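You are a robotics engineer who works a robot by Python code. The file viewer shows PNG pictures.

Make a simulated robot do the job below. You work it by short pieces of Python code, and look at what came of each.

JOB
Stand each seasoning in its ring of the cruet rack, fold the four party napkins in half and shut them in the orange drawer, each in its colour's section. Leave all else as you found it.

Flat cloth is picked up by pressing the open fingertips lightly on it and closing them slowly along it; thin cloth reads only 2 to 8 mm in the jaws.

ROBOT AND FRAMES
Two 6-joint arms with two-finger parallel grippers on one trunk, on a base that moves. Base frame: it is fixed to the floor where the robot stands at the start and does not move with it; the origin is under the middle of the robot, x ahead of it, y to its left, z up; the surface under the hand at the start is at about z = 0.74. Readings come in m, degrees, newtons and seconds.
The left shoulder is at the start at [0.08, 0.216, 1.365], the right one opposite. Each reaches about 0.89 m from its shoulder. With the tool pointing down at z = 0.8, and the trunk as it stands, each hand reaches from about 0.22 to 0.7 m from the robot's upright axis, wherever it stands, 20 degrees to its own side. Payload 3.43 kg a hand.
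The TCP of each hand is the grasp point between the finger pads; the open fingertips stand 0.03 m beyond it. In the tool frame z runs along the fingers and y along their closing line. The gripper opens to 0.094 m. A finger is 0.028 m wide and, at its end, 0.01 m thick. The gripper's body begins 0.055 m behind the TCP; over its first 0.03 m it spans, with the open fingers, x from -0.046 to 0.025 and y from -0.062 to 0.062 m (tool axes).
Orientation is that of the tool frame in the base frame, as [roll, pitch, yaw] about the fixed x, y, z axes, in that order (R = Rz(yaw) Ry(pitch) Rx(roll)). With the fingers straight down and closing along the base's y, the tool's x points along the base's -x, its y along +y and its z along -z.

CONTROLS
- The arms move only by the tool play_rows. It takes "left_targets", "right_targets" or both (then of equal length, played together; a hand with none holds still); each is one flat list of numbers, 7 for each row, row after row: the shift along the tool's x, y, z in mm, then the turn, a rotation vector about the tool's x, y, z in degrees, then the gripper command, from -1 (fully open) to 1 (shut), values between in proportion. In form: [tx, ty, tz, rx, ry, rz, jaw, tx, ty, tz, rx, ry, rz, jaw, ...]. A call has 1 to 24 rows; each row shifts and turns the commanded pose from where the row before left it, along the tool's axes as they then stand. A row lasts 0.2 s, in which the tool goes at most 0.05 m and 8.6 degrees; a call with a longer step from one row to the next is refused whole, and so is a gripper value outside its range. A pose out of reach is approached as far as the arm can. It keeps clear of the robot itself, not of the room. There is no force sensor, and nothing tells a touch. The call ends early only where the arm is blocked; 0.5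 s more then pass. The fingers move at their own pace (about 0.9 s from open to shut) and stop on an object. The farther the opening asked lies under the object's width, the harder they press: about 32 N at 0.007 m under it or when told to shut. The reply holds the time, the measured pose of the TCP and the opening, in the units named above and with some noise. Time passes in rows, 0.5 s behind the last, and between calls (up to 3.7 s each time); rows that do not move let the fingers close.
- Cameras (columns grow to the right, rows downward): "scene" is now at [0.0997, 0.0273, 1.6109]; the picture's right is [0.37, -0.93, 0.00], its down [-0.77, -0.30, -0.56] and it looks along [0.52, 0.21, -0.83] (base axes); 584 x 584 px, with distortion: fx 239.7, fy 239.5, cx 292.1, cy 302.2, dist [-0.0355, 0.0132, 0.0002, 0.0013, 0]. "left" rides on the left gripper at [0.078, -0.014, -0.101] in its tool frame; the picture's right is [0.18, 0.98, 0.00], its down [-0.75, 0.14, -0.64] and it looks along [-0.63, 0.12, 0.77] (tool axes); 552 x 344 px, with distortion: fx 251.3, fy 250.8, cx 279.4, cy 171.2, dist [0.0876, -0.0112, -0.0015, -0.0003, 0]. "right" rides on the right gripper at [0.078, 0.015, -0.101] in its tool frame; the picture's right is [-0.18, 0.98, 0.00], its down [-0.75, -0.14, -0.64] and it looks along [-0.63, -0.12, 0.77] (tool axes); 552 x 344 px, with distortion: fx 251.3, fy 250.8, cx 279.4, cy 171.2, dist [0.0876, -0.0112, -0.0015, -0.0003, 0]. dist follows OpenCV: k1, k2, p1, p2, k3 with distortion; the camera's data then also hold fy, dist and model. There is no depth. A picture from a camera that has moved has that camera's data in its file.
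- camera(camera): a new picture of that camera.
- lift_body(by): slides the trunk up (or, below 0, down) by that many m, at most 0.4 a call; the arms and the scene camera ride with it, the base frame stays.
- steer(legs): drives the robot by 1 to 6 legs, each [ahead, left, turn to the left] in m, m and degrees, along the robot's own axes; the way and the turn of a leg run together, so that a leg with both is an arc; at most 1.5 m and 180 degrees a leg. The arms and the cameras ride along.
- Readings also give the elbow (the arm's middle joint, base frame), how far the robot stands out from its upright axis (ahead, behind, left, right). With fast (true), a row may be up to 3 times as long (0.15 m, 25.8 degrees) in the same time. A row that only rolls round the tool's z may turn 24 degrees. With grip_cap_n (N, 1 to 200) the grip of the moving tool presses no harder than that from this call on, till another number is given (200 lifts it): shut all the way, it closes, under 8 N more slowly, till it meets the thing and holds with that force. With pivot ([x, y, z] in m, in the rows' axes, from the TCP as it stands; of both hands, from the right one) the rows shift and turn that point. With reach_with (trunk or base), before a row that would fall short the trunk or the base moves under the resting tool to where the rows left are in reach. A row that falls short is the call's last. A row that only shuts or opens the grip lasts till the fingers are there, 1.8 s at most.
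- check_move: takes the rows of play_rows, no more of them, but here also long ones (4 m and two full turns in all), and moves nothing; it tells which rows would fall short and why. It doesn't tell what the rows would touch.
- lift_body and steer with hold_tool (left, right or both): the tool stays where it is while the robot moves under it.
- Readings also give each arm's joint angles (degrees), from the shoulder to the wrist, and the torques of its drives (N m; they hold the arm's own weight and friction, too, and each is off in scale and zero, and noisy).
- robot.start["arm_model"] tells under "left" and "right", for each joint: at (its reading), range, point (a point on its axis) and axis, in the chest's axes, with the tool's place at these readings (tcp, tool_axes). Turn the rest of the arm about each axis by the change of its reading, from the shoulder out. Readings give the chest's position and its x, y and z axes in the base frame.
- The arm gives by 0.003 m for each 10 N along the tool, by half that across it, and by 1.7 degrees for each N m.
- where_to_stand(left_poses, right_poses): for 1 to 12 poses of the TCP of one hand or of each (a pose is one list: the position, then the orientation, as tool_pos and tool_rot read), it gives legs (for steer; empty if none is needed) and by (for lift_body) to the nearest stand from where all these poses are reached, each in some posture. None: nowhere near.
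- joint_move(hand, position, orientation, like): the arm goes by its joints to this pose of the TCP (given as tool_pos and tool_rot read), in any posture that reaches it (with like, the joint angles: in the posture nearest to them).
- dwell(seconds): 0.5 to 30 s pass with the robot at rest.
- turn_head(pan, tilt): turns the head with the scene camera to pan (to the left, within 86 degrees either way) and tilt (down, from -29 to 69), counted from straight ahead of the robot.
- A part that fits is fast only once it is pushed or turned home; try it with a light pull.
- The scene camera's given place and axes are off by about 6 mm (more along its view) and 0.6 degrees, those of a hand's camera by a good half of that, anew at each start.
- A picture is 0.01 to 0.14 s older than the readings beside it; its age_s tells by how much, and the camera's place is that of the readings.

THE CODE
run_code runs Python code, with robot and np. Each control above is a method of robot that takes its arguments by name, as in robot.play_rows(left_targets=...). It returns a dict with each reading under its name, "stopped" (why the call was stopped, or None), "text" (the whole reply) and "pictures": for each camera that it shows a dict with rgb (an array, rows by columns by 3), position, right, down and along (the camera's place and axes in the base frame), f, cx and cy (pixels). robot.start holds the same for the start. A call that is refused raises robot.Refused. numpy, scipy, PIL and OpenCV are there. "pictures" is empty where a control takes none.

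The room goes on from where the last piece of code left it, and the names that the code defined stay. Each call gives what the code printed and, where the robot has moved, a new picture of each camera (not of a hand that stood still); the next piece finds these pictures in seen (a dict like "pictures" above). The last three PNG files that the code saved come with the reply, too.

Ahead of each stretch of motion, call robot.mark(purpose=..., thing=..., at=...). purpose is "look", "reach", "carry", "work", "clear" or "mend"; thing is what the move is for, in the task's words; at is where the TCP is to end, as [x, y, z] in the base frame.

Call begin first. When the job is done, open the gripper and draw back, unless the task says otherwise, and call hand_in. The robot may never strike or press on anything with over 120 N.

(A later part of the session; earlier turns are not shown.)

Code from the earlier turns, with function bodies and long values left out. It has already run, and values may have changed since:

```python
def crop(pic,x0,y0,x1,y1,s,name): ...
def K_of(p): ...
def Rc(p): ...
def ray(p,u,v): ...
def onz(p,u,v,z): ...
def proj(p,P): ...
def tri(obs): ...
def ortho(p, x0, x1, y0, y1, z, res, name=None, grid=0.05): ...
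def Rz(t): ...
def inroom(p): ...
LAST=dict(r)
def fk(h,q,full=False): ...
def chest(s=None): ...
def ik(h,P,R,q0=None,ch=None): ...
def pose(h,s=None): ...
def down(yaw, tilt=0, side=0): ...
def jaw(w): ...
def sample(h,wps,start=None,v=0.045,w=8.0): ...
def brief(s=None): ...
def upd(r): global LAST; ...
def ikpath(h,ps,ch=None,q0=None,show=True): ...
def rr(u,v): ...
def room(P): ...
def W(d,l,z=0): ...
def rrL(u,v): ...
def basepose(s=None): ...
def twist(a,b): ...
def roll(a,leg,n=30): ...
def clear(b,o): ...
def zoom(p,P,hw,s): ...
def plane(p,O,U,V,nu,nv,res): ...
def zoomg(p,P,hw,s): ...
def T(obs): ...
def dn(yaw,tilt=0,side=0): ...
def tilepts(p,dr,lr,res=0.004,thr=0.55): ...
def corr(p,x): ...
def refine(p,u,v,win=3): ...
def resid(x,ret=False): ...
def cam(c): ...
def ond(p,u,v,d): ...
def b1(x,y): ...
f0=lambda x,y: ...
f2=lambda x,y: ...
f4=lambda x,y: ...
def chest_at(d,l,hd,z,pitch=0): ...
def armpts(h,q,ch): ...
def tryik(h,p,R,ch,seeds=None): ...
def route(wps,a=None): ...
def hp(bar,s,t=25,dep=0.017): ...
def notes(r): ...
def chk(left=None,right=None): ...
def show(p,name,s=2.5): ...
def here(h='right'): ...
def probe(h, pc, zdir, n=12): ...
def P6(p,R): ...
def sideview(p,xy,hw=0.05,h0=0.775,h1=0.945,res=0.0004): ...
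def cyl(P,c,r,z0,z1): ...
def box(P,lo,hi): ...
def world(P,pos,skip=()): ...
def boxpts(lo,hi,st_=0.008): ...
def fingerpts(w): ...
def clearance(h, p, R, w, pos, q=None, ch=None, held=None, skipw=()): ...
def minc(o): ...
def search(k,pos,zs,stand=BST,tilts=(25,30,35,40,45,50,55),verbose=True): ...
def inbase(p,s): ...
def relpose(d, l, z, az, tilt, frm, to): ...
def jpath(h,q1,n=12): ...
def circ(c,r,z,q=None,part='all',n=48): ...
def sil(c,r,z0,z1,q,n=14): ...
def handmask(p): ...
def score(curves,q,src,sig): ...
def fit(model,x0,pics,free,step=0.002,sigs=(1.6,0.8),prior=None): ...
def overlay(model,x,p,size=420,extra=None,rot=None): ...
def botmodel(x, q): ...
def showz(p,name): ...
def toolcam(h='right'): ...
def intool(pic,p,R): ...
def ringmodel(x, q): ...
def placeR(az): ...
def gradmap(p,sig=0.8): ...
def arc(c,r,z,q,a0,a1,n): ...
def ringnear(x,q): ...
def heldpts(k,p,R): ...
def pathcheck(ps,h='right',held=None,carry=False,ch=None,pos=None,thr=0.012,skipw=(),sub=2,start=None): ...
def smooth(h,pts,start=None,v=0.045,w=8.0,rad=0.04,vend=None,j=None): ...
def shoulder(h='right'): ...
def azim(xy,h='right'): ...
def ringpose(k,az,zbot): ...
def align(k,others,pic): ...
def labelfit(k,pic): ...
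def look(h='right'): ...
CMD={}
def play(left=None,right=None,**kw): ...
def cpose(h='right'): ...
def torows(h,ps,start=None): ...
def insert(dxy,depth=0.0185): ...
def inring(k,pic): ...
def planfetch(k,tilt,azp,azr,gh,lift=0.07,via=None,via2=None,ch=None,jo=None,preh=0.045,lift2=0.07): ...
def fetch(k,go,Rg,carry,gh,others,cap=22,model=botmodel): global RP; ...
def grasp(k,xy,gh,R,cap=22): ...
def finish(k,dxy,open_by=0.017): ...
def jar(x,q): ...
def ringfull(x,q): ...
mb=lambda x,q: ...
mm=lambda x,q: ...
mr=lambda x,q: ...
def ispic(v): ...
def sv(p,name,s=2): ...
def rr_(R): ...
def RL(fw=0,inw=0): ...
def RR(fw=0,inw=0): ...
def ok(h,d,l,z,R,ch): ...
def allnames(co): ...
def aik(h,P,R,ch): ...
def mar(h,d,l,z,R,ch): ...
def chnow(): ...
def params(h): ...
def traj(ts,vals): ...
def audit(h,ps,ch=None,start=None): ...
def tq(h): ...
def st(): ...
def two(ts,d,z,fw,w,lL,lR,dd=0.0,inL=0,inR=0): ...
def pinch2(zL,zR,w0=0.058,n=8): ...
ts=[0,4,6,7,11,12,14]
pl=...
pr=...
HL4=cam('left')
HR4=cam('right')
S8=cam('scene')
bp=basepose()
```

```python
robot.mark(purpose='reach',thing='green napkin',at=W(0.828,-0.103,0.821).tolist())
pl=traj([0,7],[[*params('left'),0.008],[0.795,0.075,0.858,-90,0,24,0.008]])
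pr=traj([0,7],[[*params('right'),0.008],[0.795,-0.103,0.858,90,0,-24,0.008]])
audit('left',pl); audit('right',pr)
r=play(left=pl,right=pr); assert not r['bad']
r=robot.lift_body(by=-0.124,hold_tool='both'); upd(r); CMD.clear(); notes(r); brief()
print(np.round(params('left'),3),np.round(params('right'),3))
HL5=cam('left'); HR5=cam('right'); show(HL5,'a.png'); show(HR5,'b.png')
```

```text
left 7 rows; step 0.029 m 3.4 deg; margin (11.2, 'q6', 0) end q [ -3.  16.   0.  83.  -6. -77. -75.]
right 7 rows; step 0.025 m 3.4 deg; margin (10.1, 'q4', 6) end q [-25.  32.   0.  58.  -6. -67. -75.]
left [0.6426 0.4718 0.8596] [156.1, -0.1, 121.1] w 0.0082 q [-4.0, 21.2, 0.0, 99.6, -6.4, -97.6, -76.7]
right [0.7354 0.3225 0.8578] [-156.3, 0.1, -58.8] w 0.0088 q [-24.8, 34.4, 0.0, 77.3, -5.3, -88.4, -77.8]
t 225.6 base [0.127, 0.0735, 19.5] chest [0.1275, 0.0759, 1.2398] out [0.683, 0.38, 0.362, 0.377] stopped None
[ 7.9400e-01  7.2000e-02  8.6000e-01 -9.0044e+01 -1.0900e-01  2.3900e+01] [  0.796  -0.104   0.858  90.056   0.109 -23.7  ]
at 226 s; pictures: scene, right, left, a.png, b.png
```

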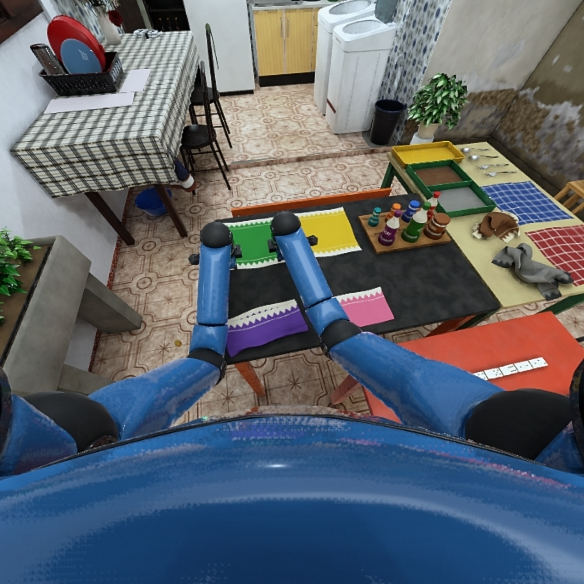

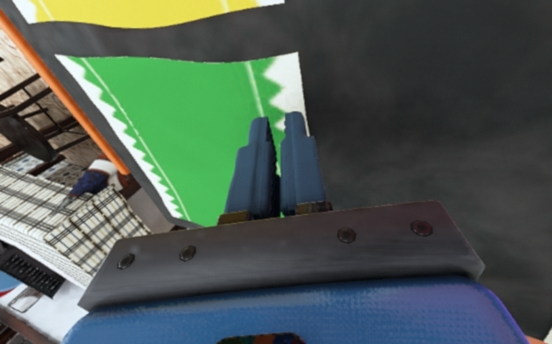

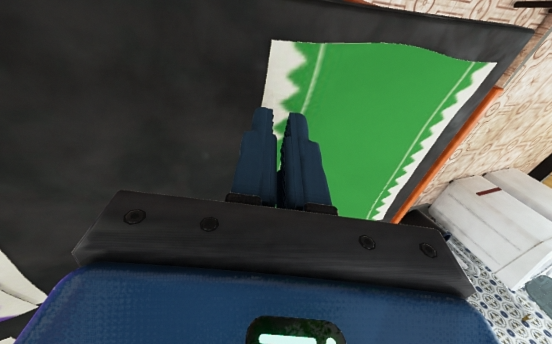

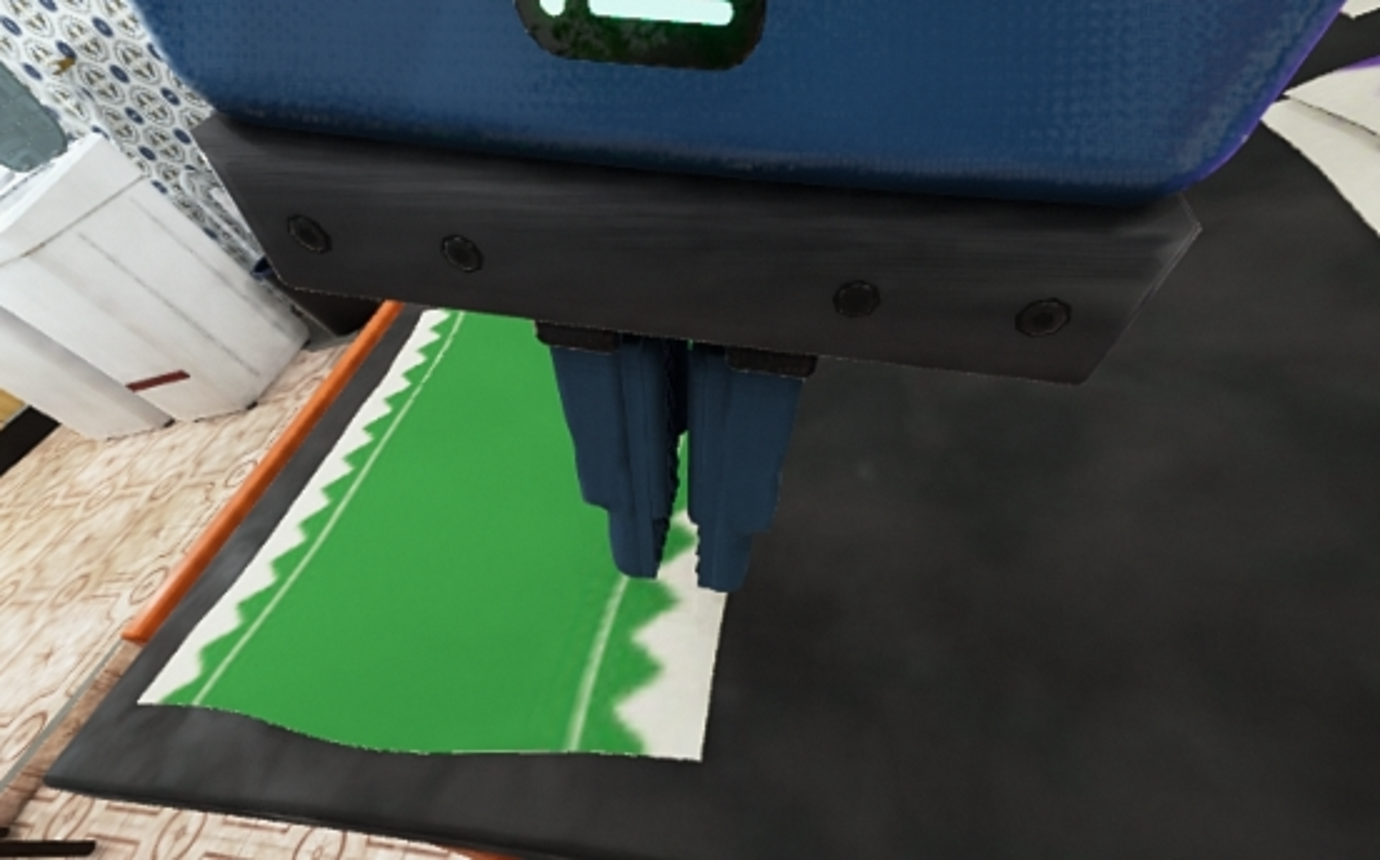

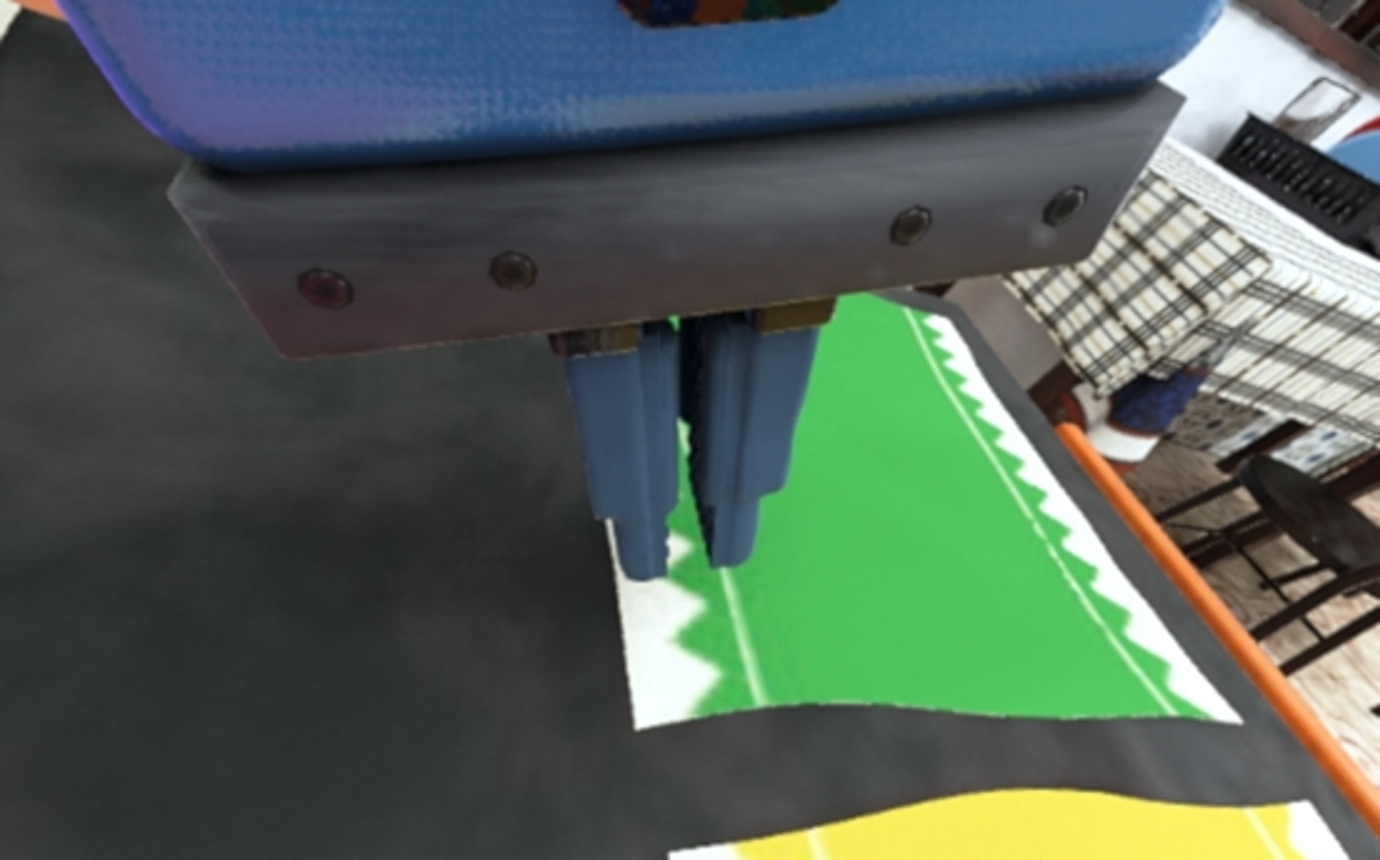

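```python
pl,pr=two([0,3,4],[0.795,0.830,0.831],[0.858,0.826,0.821],24,0.008,[0.072,0.075,0.075],-0.103)
r=play(left=pl,right=pr); print(st())
robot.mark(purpose='work',thing='green napkin',at=W(0.677,-0.103,0.821).tolist())
pl,pr=two([0,1,8,9,10,13,16],[0.831,0.822,0.684,0.677,0.679,0.735,0.775],[0.821,0.821,0.821,0.821,0.830,0.848,0.845],[24,24,24,24,23,11,2],[0.008,0.008,0.008,0.008,0.008,0.03,0.058],0.075,-0.103)
audit('left',pl); audit('right',pr)
r=play(left=pl,right=pr); print(st())
HL5=cam('left'); HR5=cam('right'); show(HL5,'a.png'); show(HR5,'b.png'); S8=cam('scene'); ortho(inroom(S8),0.42,1.12,-0.6,0.2,0.793,0.0008,'c.png',0.05);
```

```text
l z 0.8227 w 0.0079 tq [14.41  4.43  0.12] | r z 0.8255 w 0.0084 tq [20.17  5.06  0.54]
left 16 rows; step 0.024 m 4.7 deg; margin (1.3, 'q6', 15) end q [  -2.   30.    0.   86.   -0. -114.  -77.]
right 16 rows; step 0.024 m 4.7 deg; margin (10.5, 'q4', 15) end q [ -24.   45.    0.   59.   -0. -102.  -78.]
l z 0.8432 w 0.0581 tq [17.79  6.84  0.15] | r z 0.8443 w 0.0573 tq [22.21  6.29  0.03]
at 230 s; pictures: scene, right, left, a.png, b.png, c.png
```

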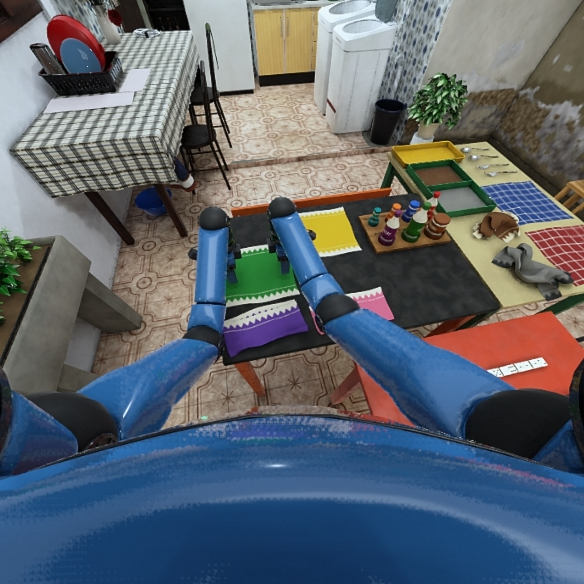

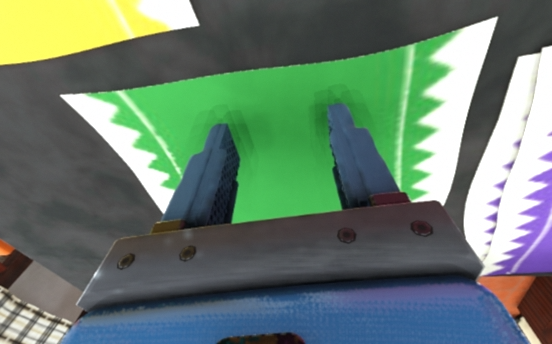

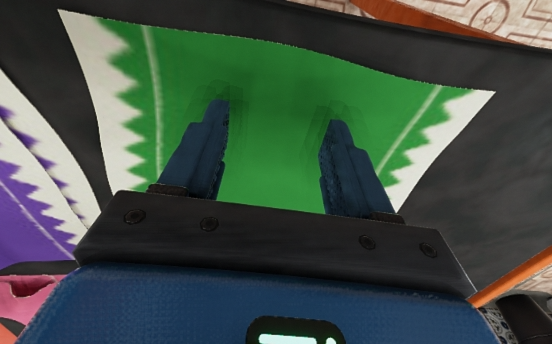

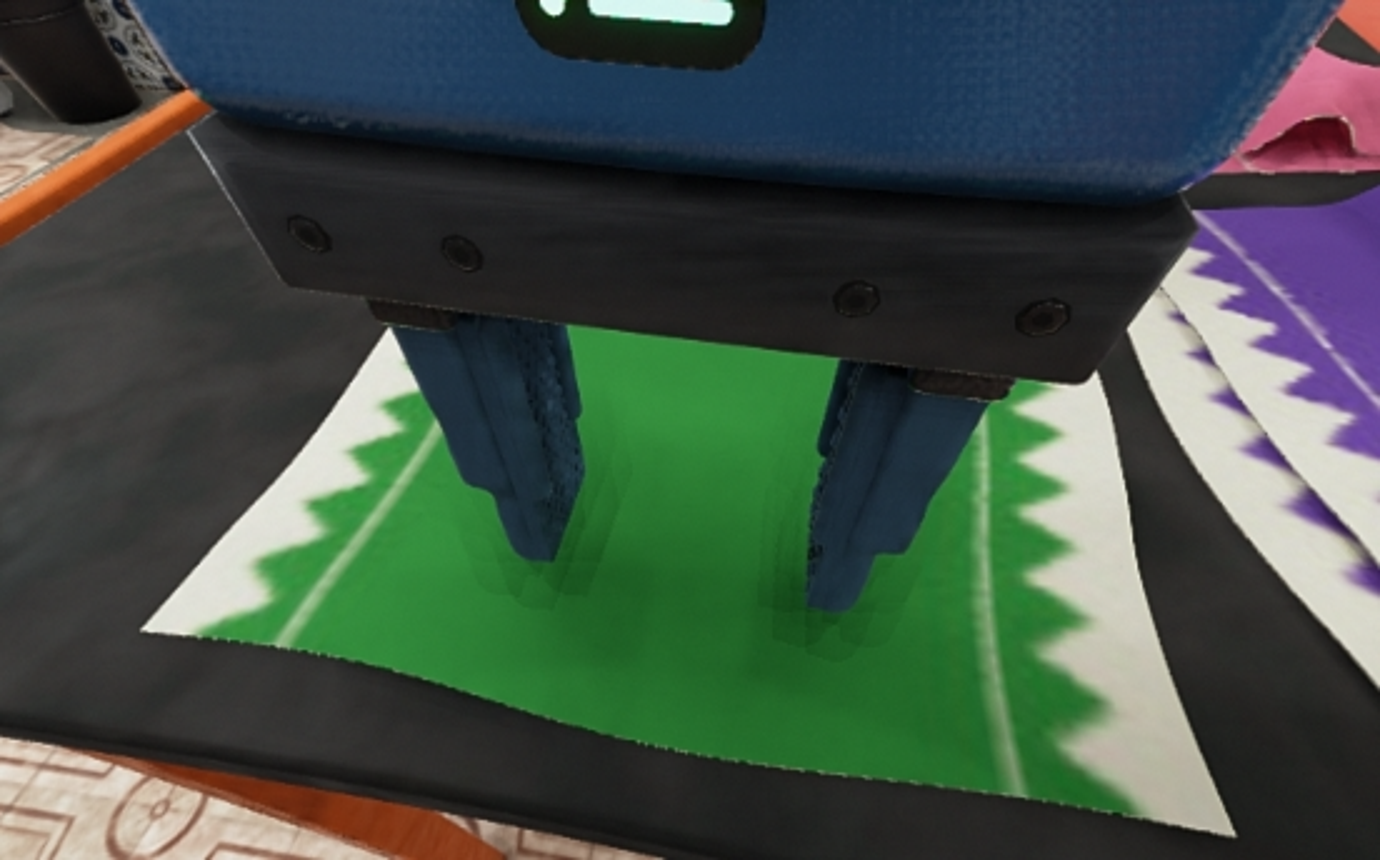

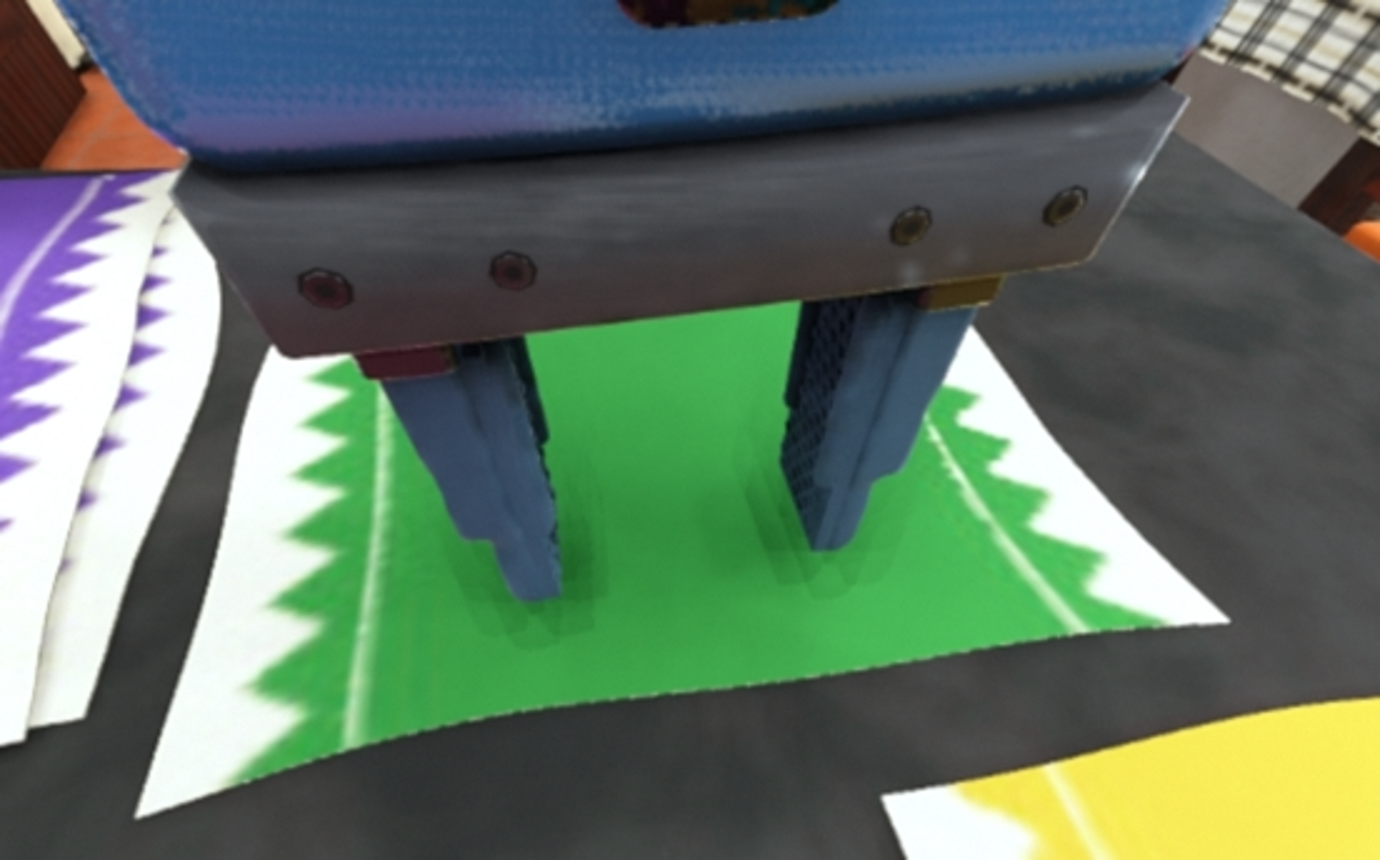

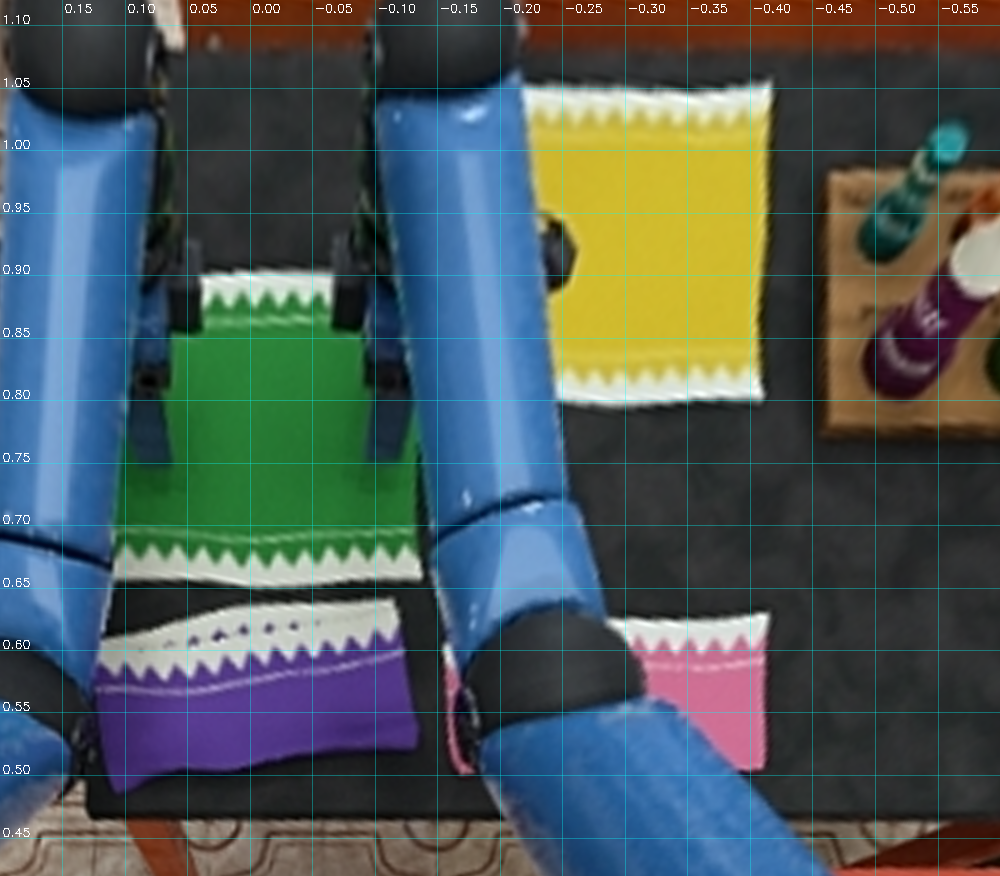

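```python
def ends(HL,HR,pL,pR):
    o=[]
    for H_,pts,z in ((HL,pL,0.789),(HR,pR,0.792)):
        a_,b_,m_=[room(onz(H_,*rr(*u_),z)) for u_ in pts]
        print('far',np.round(a_[:2],4),'near',np.round(b_[:2],4),'len %.4f'%np.linalg.norm(a_-b_),'mid',np.round((a_+b_)[:2]/2,4),'edge',np.round(m_[:2],3)); o.append(((a_+b_)[0]/2,m_[1]))
    return o
ends(HL5,HR5,[(138,630),(1238,838),(640,741)],[(1232,622),(134,819),(690,692)])
print(room(pose('left')[0]),room(pose('right')[0]))
```

```text
far [0.9082 0.1098] near [0.6583 0.1096] len 0.2499 mid [0.7832 0.1097] edge [0.777 0.116]
far [ 0.914  -0.1384] near [ 0.6617 -0.1373] len 0.2523 mid [ 0.7878 -0.1378] edge [ 0.774 -0.135]
[0.7739 0.0747 0.8432] [ 0.7756 -0.1036  0.8443]
at 230 s; pictures: none, as the robot has not moved
```

```python
ch=chnow()
for d in (0.780,0.783):
    for inR in (0,5,10):
        for fw in (0,1): print(d,inR,fw,np.round(mar('right',d,-0.103,0.8185,RR(fw,inR),ch),1))
print(np.round(mar('left',0.78,0.082,0.8185,RL(0,0),ch),1))
```

```text
0.78 0 0 [2.3 4. ]
0.78 0 1 [3.9 4. ]
0.78 5 0 [3.8 4. ]
0.78 5 1 [5.4 4. ]
0.78 10 0 [4.7 4. ]
0.78 10 1 [6.3 4. ]
0.783 0 0 [0.8 4. ]
0.783 0 1 [2.6 4. ]
0.783 5 0 [2.4 4. ]
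0.783 5 1 [4. 4.]
0.783 10 0 [3.3 4. ]
0.783 10 1 [4.9 4. ]
[4.2 6. ]
at 230 s; pictures: none, as the robot has not moved
```

```python
robot.mark(purpose='work',thing='green napkin',at=W(0.783,-0.103,0.819).tolist())
def closing(P,R,w0=0.058,n=4): return [(P,R,float(jaw(w_))) for w_ in np.linspace(w0,0,n+1)[1:]]
pl=traj([0,3,4],[[*params('left'),0.058],[0.780,0.083,0.821,-90,0,0,0.058],[0.780,0.083,0.8183,-90,0,0,0.058]])
pr=traj([0,3,4],[[*params('right'),0.058],[0.783,-0.103,0.822,90,4,-0.3,0.058],[0.783,-0.103,0.819,90,4,-0.3,0.058]])
pl+=[pl[-1]]+closing(*pl[-1][:2]); pr+=[pr[-1]]+closing(*pr[-1][:2])
audit('left',pl); audit('right',pr)
t_=LAST['t']; r=play(left=pl,right=pr); print(LAST['t']-t_,st())
show(cam('left'),'a.png'); show(cam('right'),'b.png')
```

```text
left 9 rows; step 0.012 m 1.0 deg; margin (2.1, 'q6', 0) end q [  -1.   30.    0.   81.   -0. -111.  -78.]
right 9 rows; step 0.011 m 2.3 deg; margin (2.7, 'q4', 3) end q [-22.  46.   0.  51.   4. -96. -79.]
9.5 l z 0.8224 w 0.0020 tq [14.76  4.63 -0.45] | r z 0.8216 w 0.0001 tq [19.99  4.8   0.46]
at 240 s; pictures: scene, right, left, a.png, b.png
```

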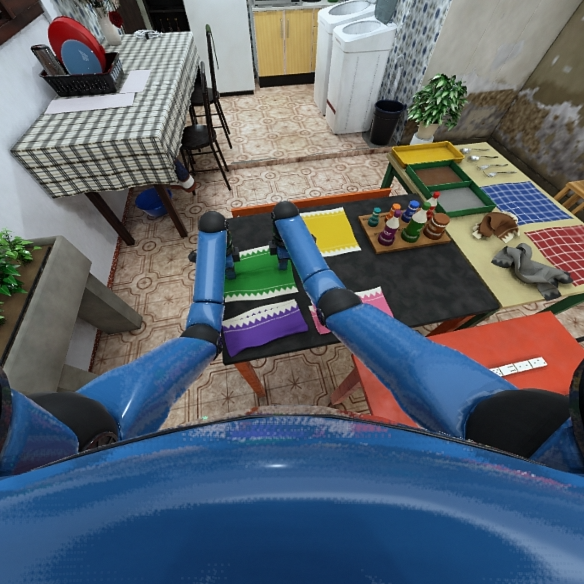

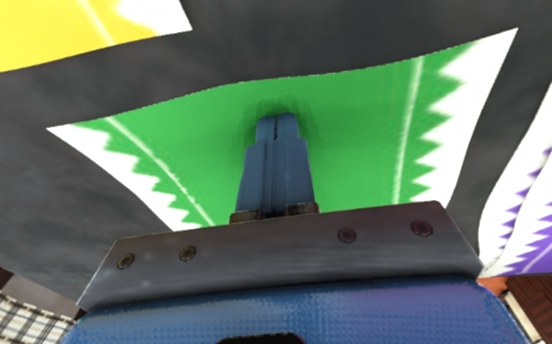

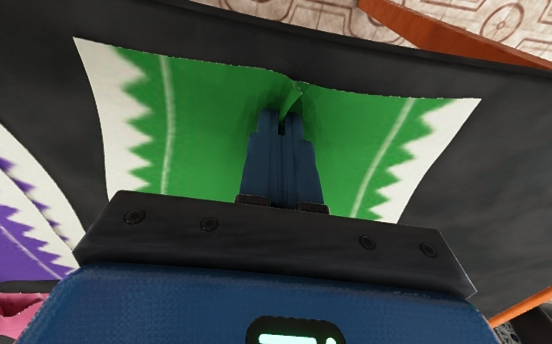

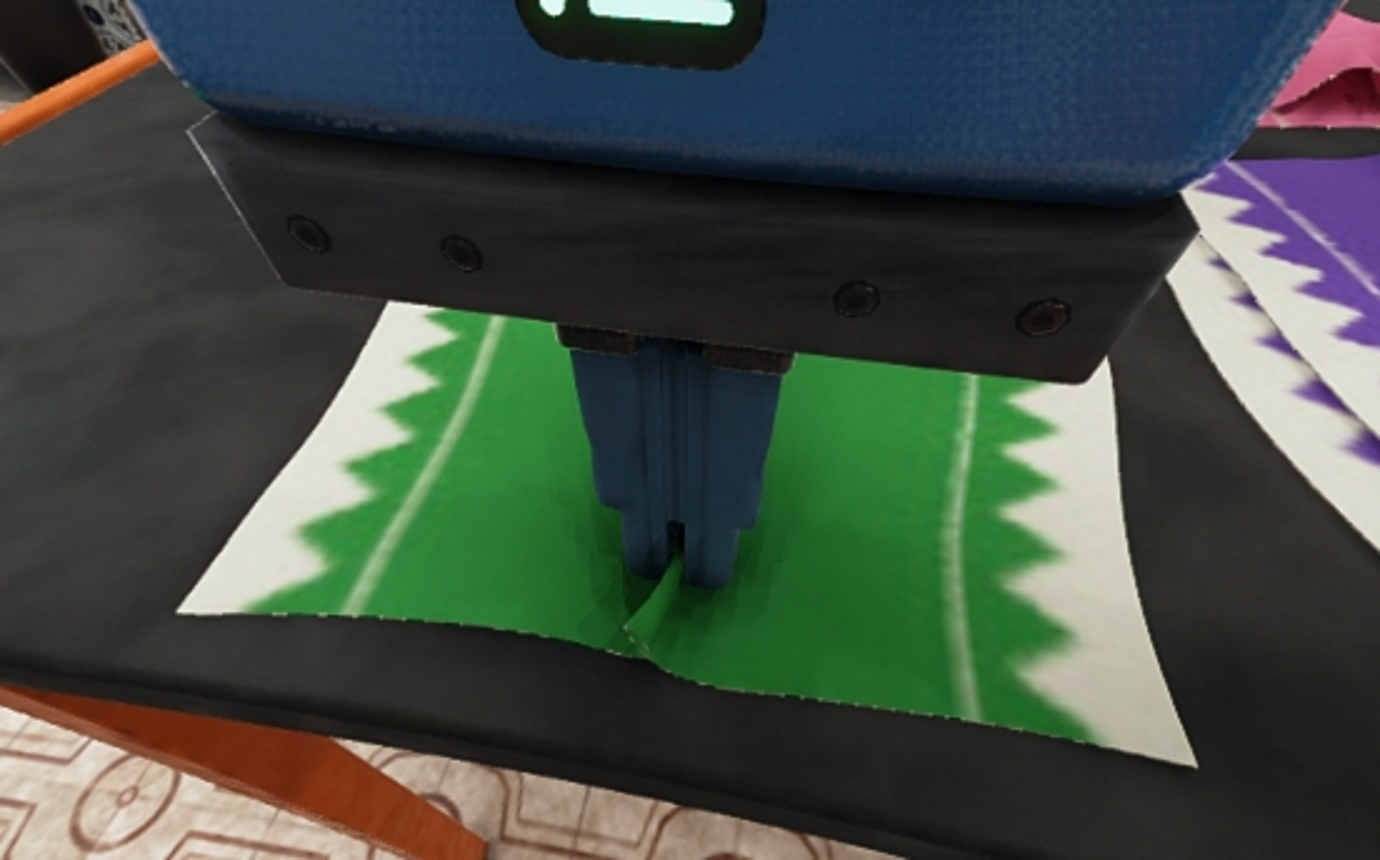

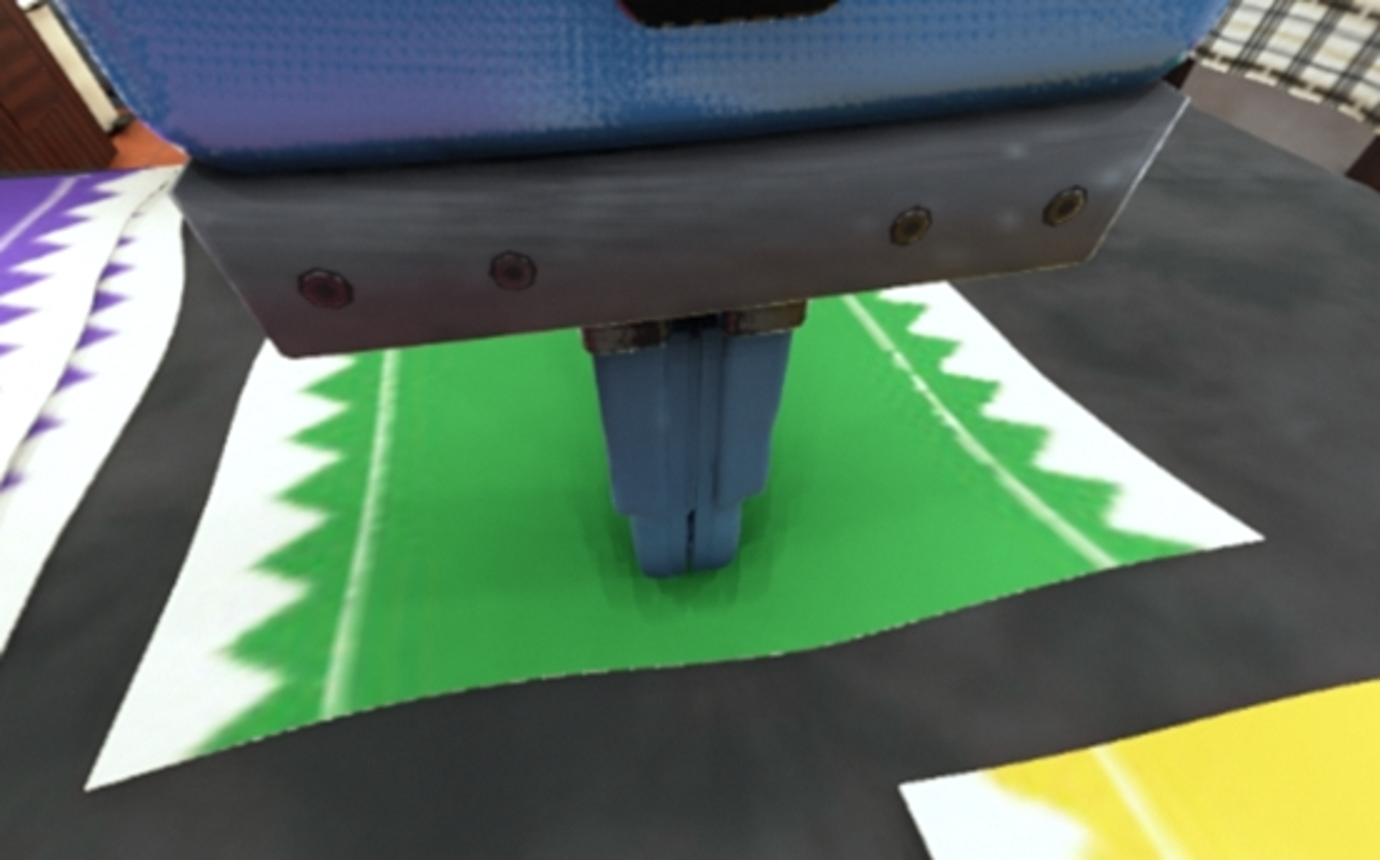

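```python
HL6=cam('left'); HR6=cam('right')
ends(HL6,HR6,[(175,611),(1199,768),(690,684)],[(1266,538),(84,792),(690,662)])
for h in ('left','right'):
    p_,R_=pose(h); print(h,np.round(room(p_),4),np.round(rr_(R_)[:,2],3),np.degrees(np.arcsin(R_[2,1])))
```

```text
far [0.8861 0.1184] near [0.6787 0.1114] len 0.2075 mid [0.7824 0.1149] edge [0.773 0.116]
far [ 0.9165 -0.1286] near [ 0.6727 -0.1356] len 0.2439 mid [ 0.7946 -0.1321] edge [ 0.78  -0.136]
left [0.7808 0.0816 0.8224] [ 0.01 -0.   -1.  ] 0.2999995430698245
right [ 0.7823 -0.103   0.8216] [ 0.02  0.06 -1.  ] -0.8981239026217436
at 240 s; pictures: none, as the robot has not moved
```

```python
robot.mark(purpose='mend',thing='green napkin',at=W(0.777,-0.103,0.819).tolist())
pl=traj([0,2,4,6],[[*params('left'),0],[0.775,0.083,0.826,-90,0,1,0],[0.775,0.083,0.838,-90,0,2,0],[0.775,0.083,0.840,-90,0,2,0]])
pr=traj([0,2,3,4,6],[[*params('right'),0],[0.769,-0.103,0.819,90,2,0,0],[0.770,-0.103,0.827,90,2,0,0],[0.774,-0.103,0.833,90,2,0.3,0.058],[0.777,-0.103,0.832,90,2,0.4,0.058]])
audit('left',pl); audit('right',pr)
r=play(left=pl,right=pr); print(st())
HL6=cam('left'); HR6=cam('right'); show(HL6,'a.png'); show(HR6,'b.png')
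```

```text
left 6 rows; step 0.007 m 0.6 deg; margin (1.5, 'q6', 5) end q [  -1.   29.    0.   87.   -0. -114.  -78.]
right 6 rows; step 0.010 m 1.4 deg; margin (5.4, 'q4', 5) end q [ -23.   46.    0.   54.    2. -100.  -78.]
l z 0.8387 w 0.0022 tq [18.45  6.3   0.14] | r z 0.8318 w 0.0578 tq [23.62  6.14  0.17]
at 241 s; pictures: scene, right, left, a.png, b.png
```

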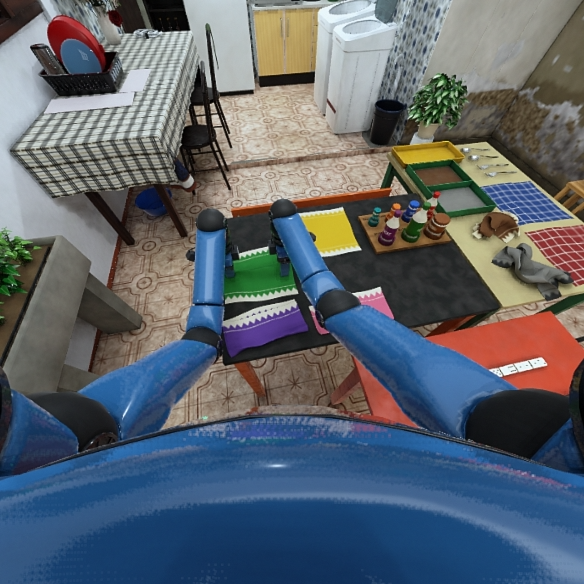

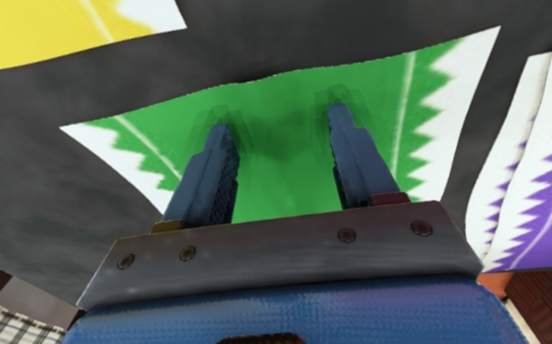

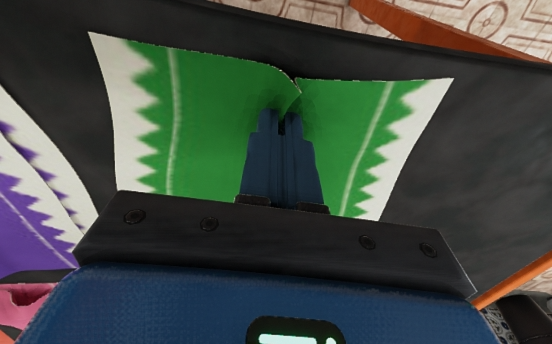

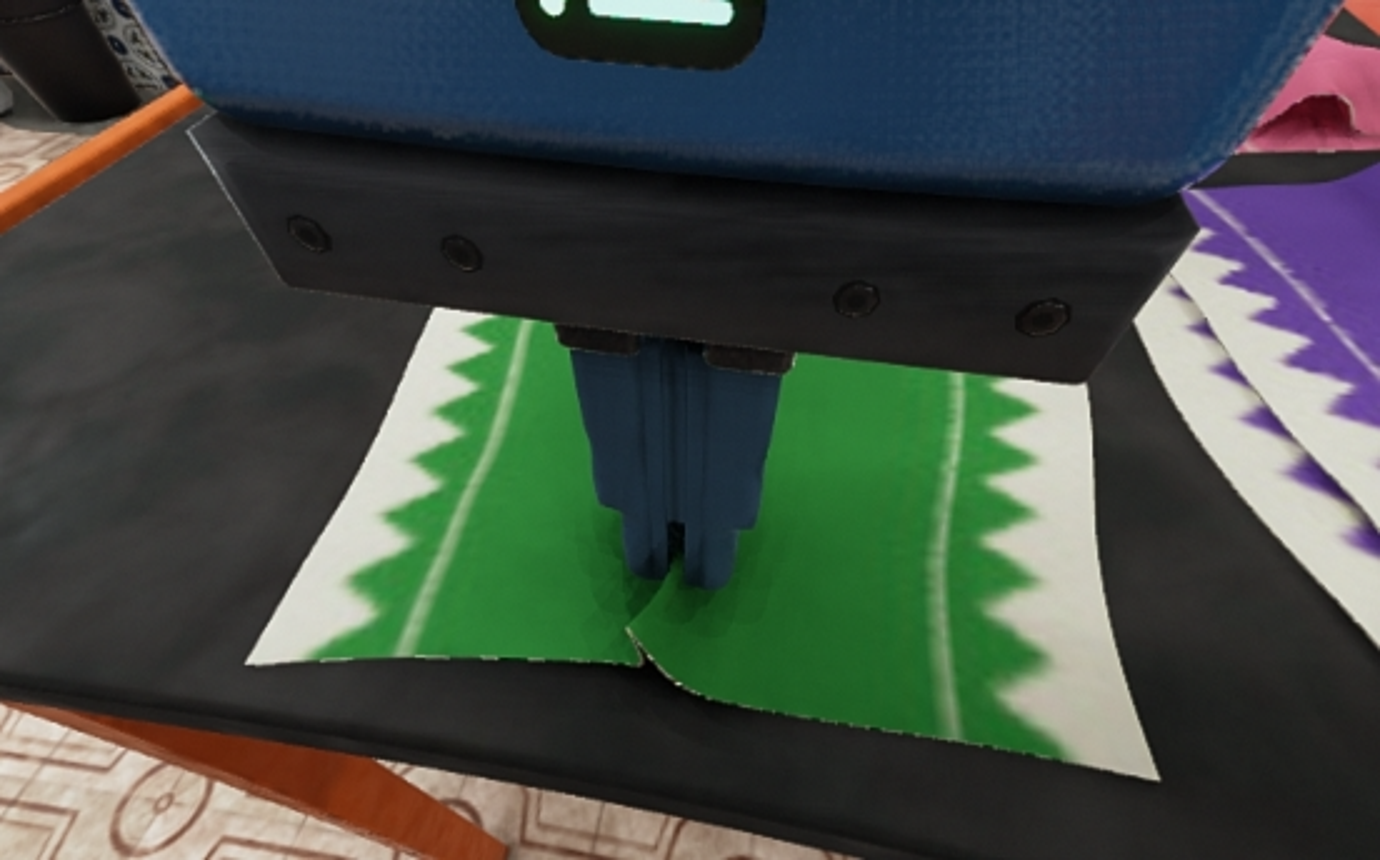

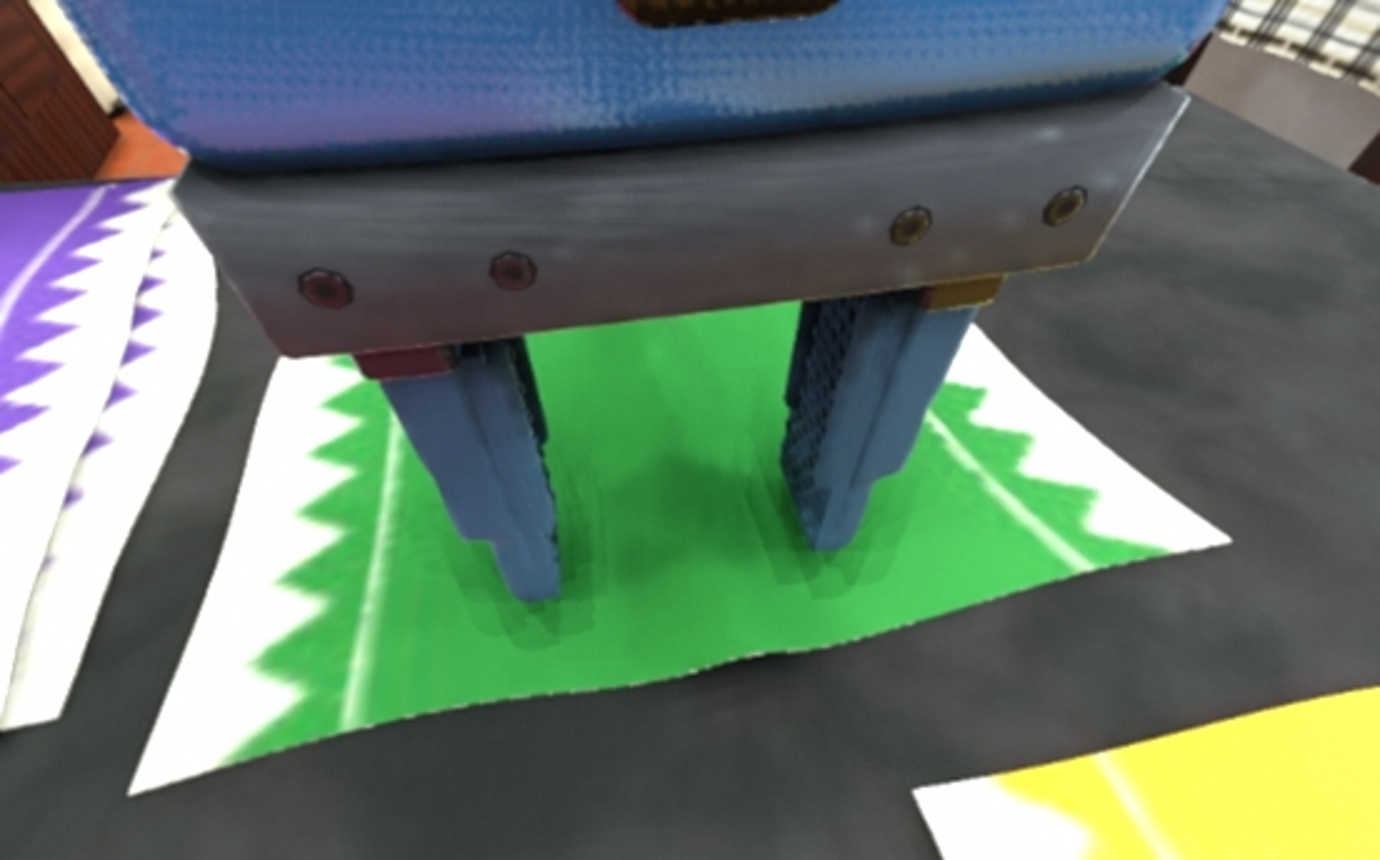

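```python
o=ends(HL6,HR6,[(244,664),(1160,781),(690,690)],[(1233,541),(128,797),(690,672)])
print(room(onz(HR6,*rr(765,653),0.795)))
for h in ('left','right'):
    p_,R_=pose(h); print(h,np.round(room(p_),4),np.round(rr_(R_)[:,2],3),np.degrees(np.arcsin(R_[2,1])))
for d in (0.783,0.786): print(mar('right',d,-0.103,0.8185,RR(0,3),chnow()))
```

```text
far [0.8757 0.1237] near [0.6737 0.1123] len 0.2023 mid [0.7747 0.118 ] edge [0.77  0.113]
far [ 0.91   -0.1258] near [ 0.6657 -0.1348] len 0.2445 mid [ 0.7878 -0.1303] edge [ 0.773 -0.135]
[ 0.7901 -0.1349  0.795 ]
left [0.7748 0.083  0.8387] [ 0.03  0.   -1.  ] 1.9999878103643334
right [ 0.776  -0.1037  0.8318] [-0.    0.03 -1.  ] 7.156248033292914e-15
(np.float64(1.9463054108828146), 4)
(np.float64(0.47641516148096485), 4)
at 241 s; pictures: none, as the robot has not moved
```

```python
pr=traj([0,2,3],[[*params('right'),0.058],[0.784,-0.103,0.8215,90,2,0.6,0.058],[0.784,-0.103,0.8187,90,2,0.6,0.058]])
pr+=closing(*pr[-1][:2]); audit('right',pr)
t_=LAST['t']; r=play(right=pr); print(LAST['t']-t_,st())
p_,R_=pose('right'); print(np.round(room(p_),4),np.degrees(np.arcsin(R_[2,1])))
show(cam('right'),'b.png')
```

```text
right 7 rows; step 0.008 m 0.1 deg; margin (0.1, 'q4', 2) end q [-23.  48.   0.  48.   2. -96. -79.]
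4.400000000000006 l z 0.8405 w 0.0022 tq [18.3   6.66  0.08] | r z 0.8213 w 0.0021 tq [20.94  5.03  1.11]
[ 0.7837 -0.1033  0.8213] 0.3998239411893426
at 246 s; pictures: scene, right, b.png
```

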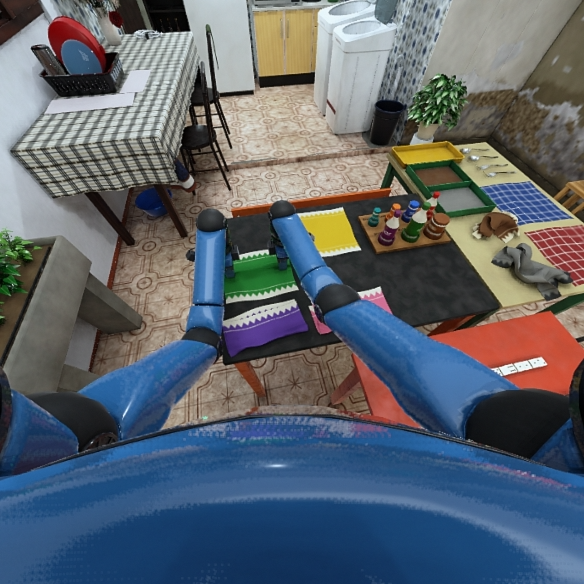

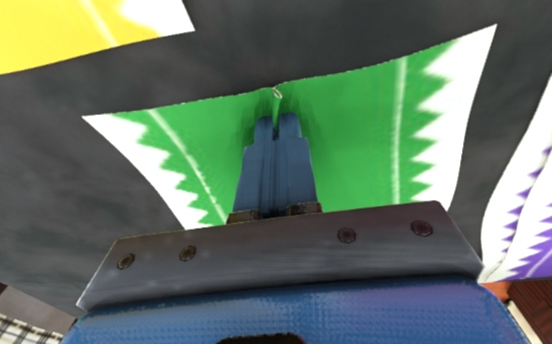

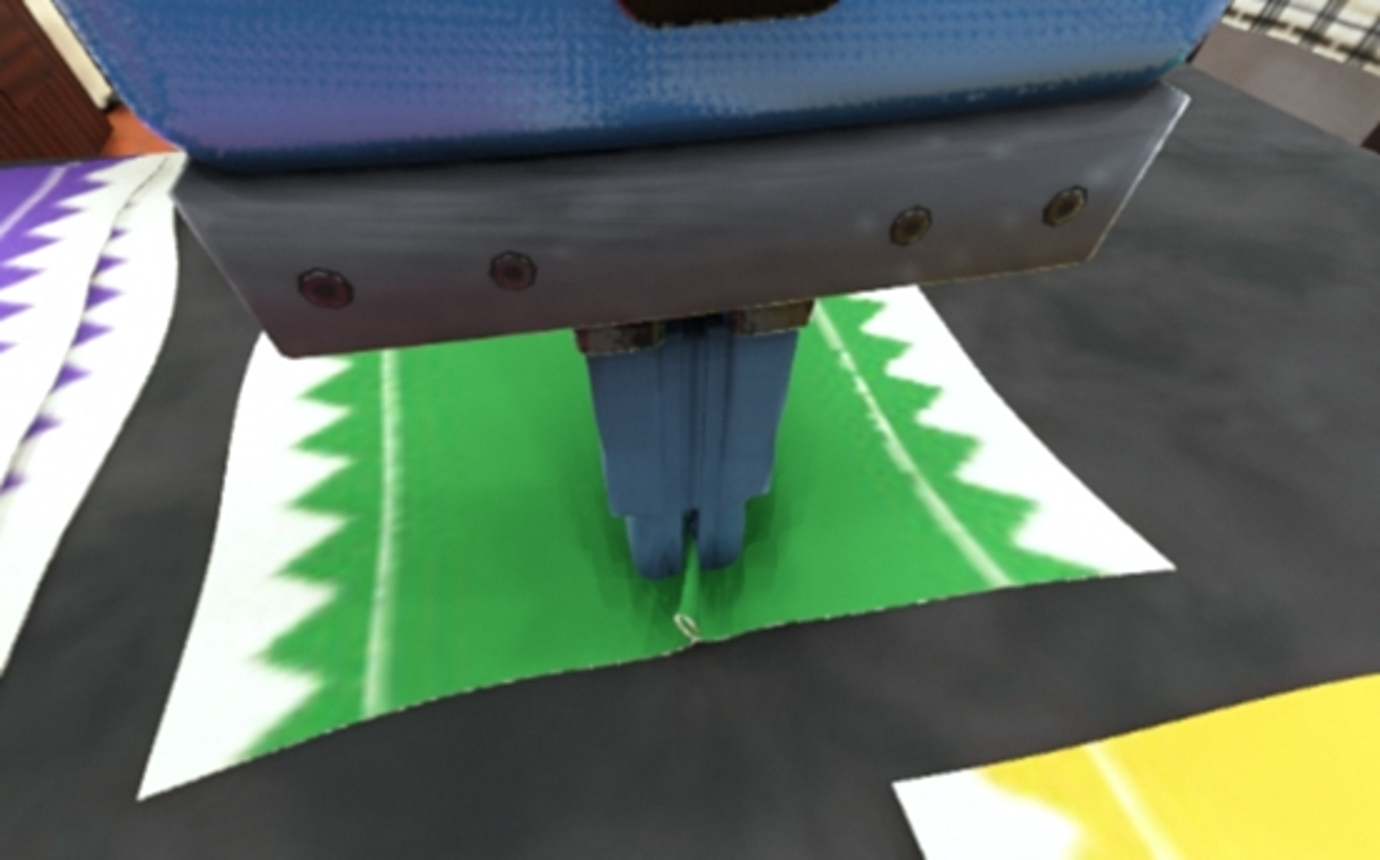

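```python
a_=params('left'); b_=params('right')
ts=[0,4,8,11,16,20]; fw=[0,13,28,27,24,22]
dR=[0.784,0.797,0.832,0.808,0.728,0.676]; zz=[0.819,0.88,0.938,0.912,0.848,0.830]
pl=traj(ts,[[dR[i]+[-0.009,-0.004,0,0,0,0][i],[0.083,0.083,0.084,0.085,0.085,0.085][i],[0.840,0.882,0.938,0.912,0.848,0.830][i],-90,0,[2,13,28,27,24,22][i],0] for i in range(6)])
pr=traj(ts,[[dR[i],[-0.103,-0.103,-0.103,-0.104,-0.104,-0.104][i],zz[i],90,[2,1,0,0,0,0][i],-fw[i],0] for i in range(6)])
audit('left',pl); audit('right',pr)
robot.mark(purpose='work',thing='green napkin',at=W(0.676,-0.104,0.83).tolist())
r=play(left=pl,right=pr); print(st())
HL6=cam('left'); HR6=cam('right'); show(HL6,'a.png'); show(HR6,'b.png')
```

```text
left 20 rows; step 0.023 m 5.0 deg; margin (1.9, 'q6', 0) end q [  -7.    4.    0.  119.   -7. -101.  -74.]
right 20 rows; step 0.023 m 4.9 deg; margin (7.0, 'q4', 0) end q [-28.  16.   0. 102.  -6. -97. -75.]
l z 0.8273 w 0.0022 tq [10.09  6.65  0.43] | r z 0.8293 w 0.0021 tq [15.19  5.97  0.35]
at 250 s; pictures: scene, right, left, a.png, b.png
```

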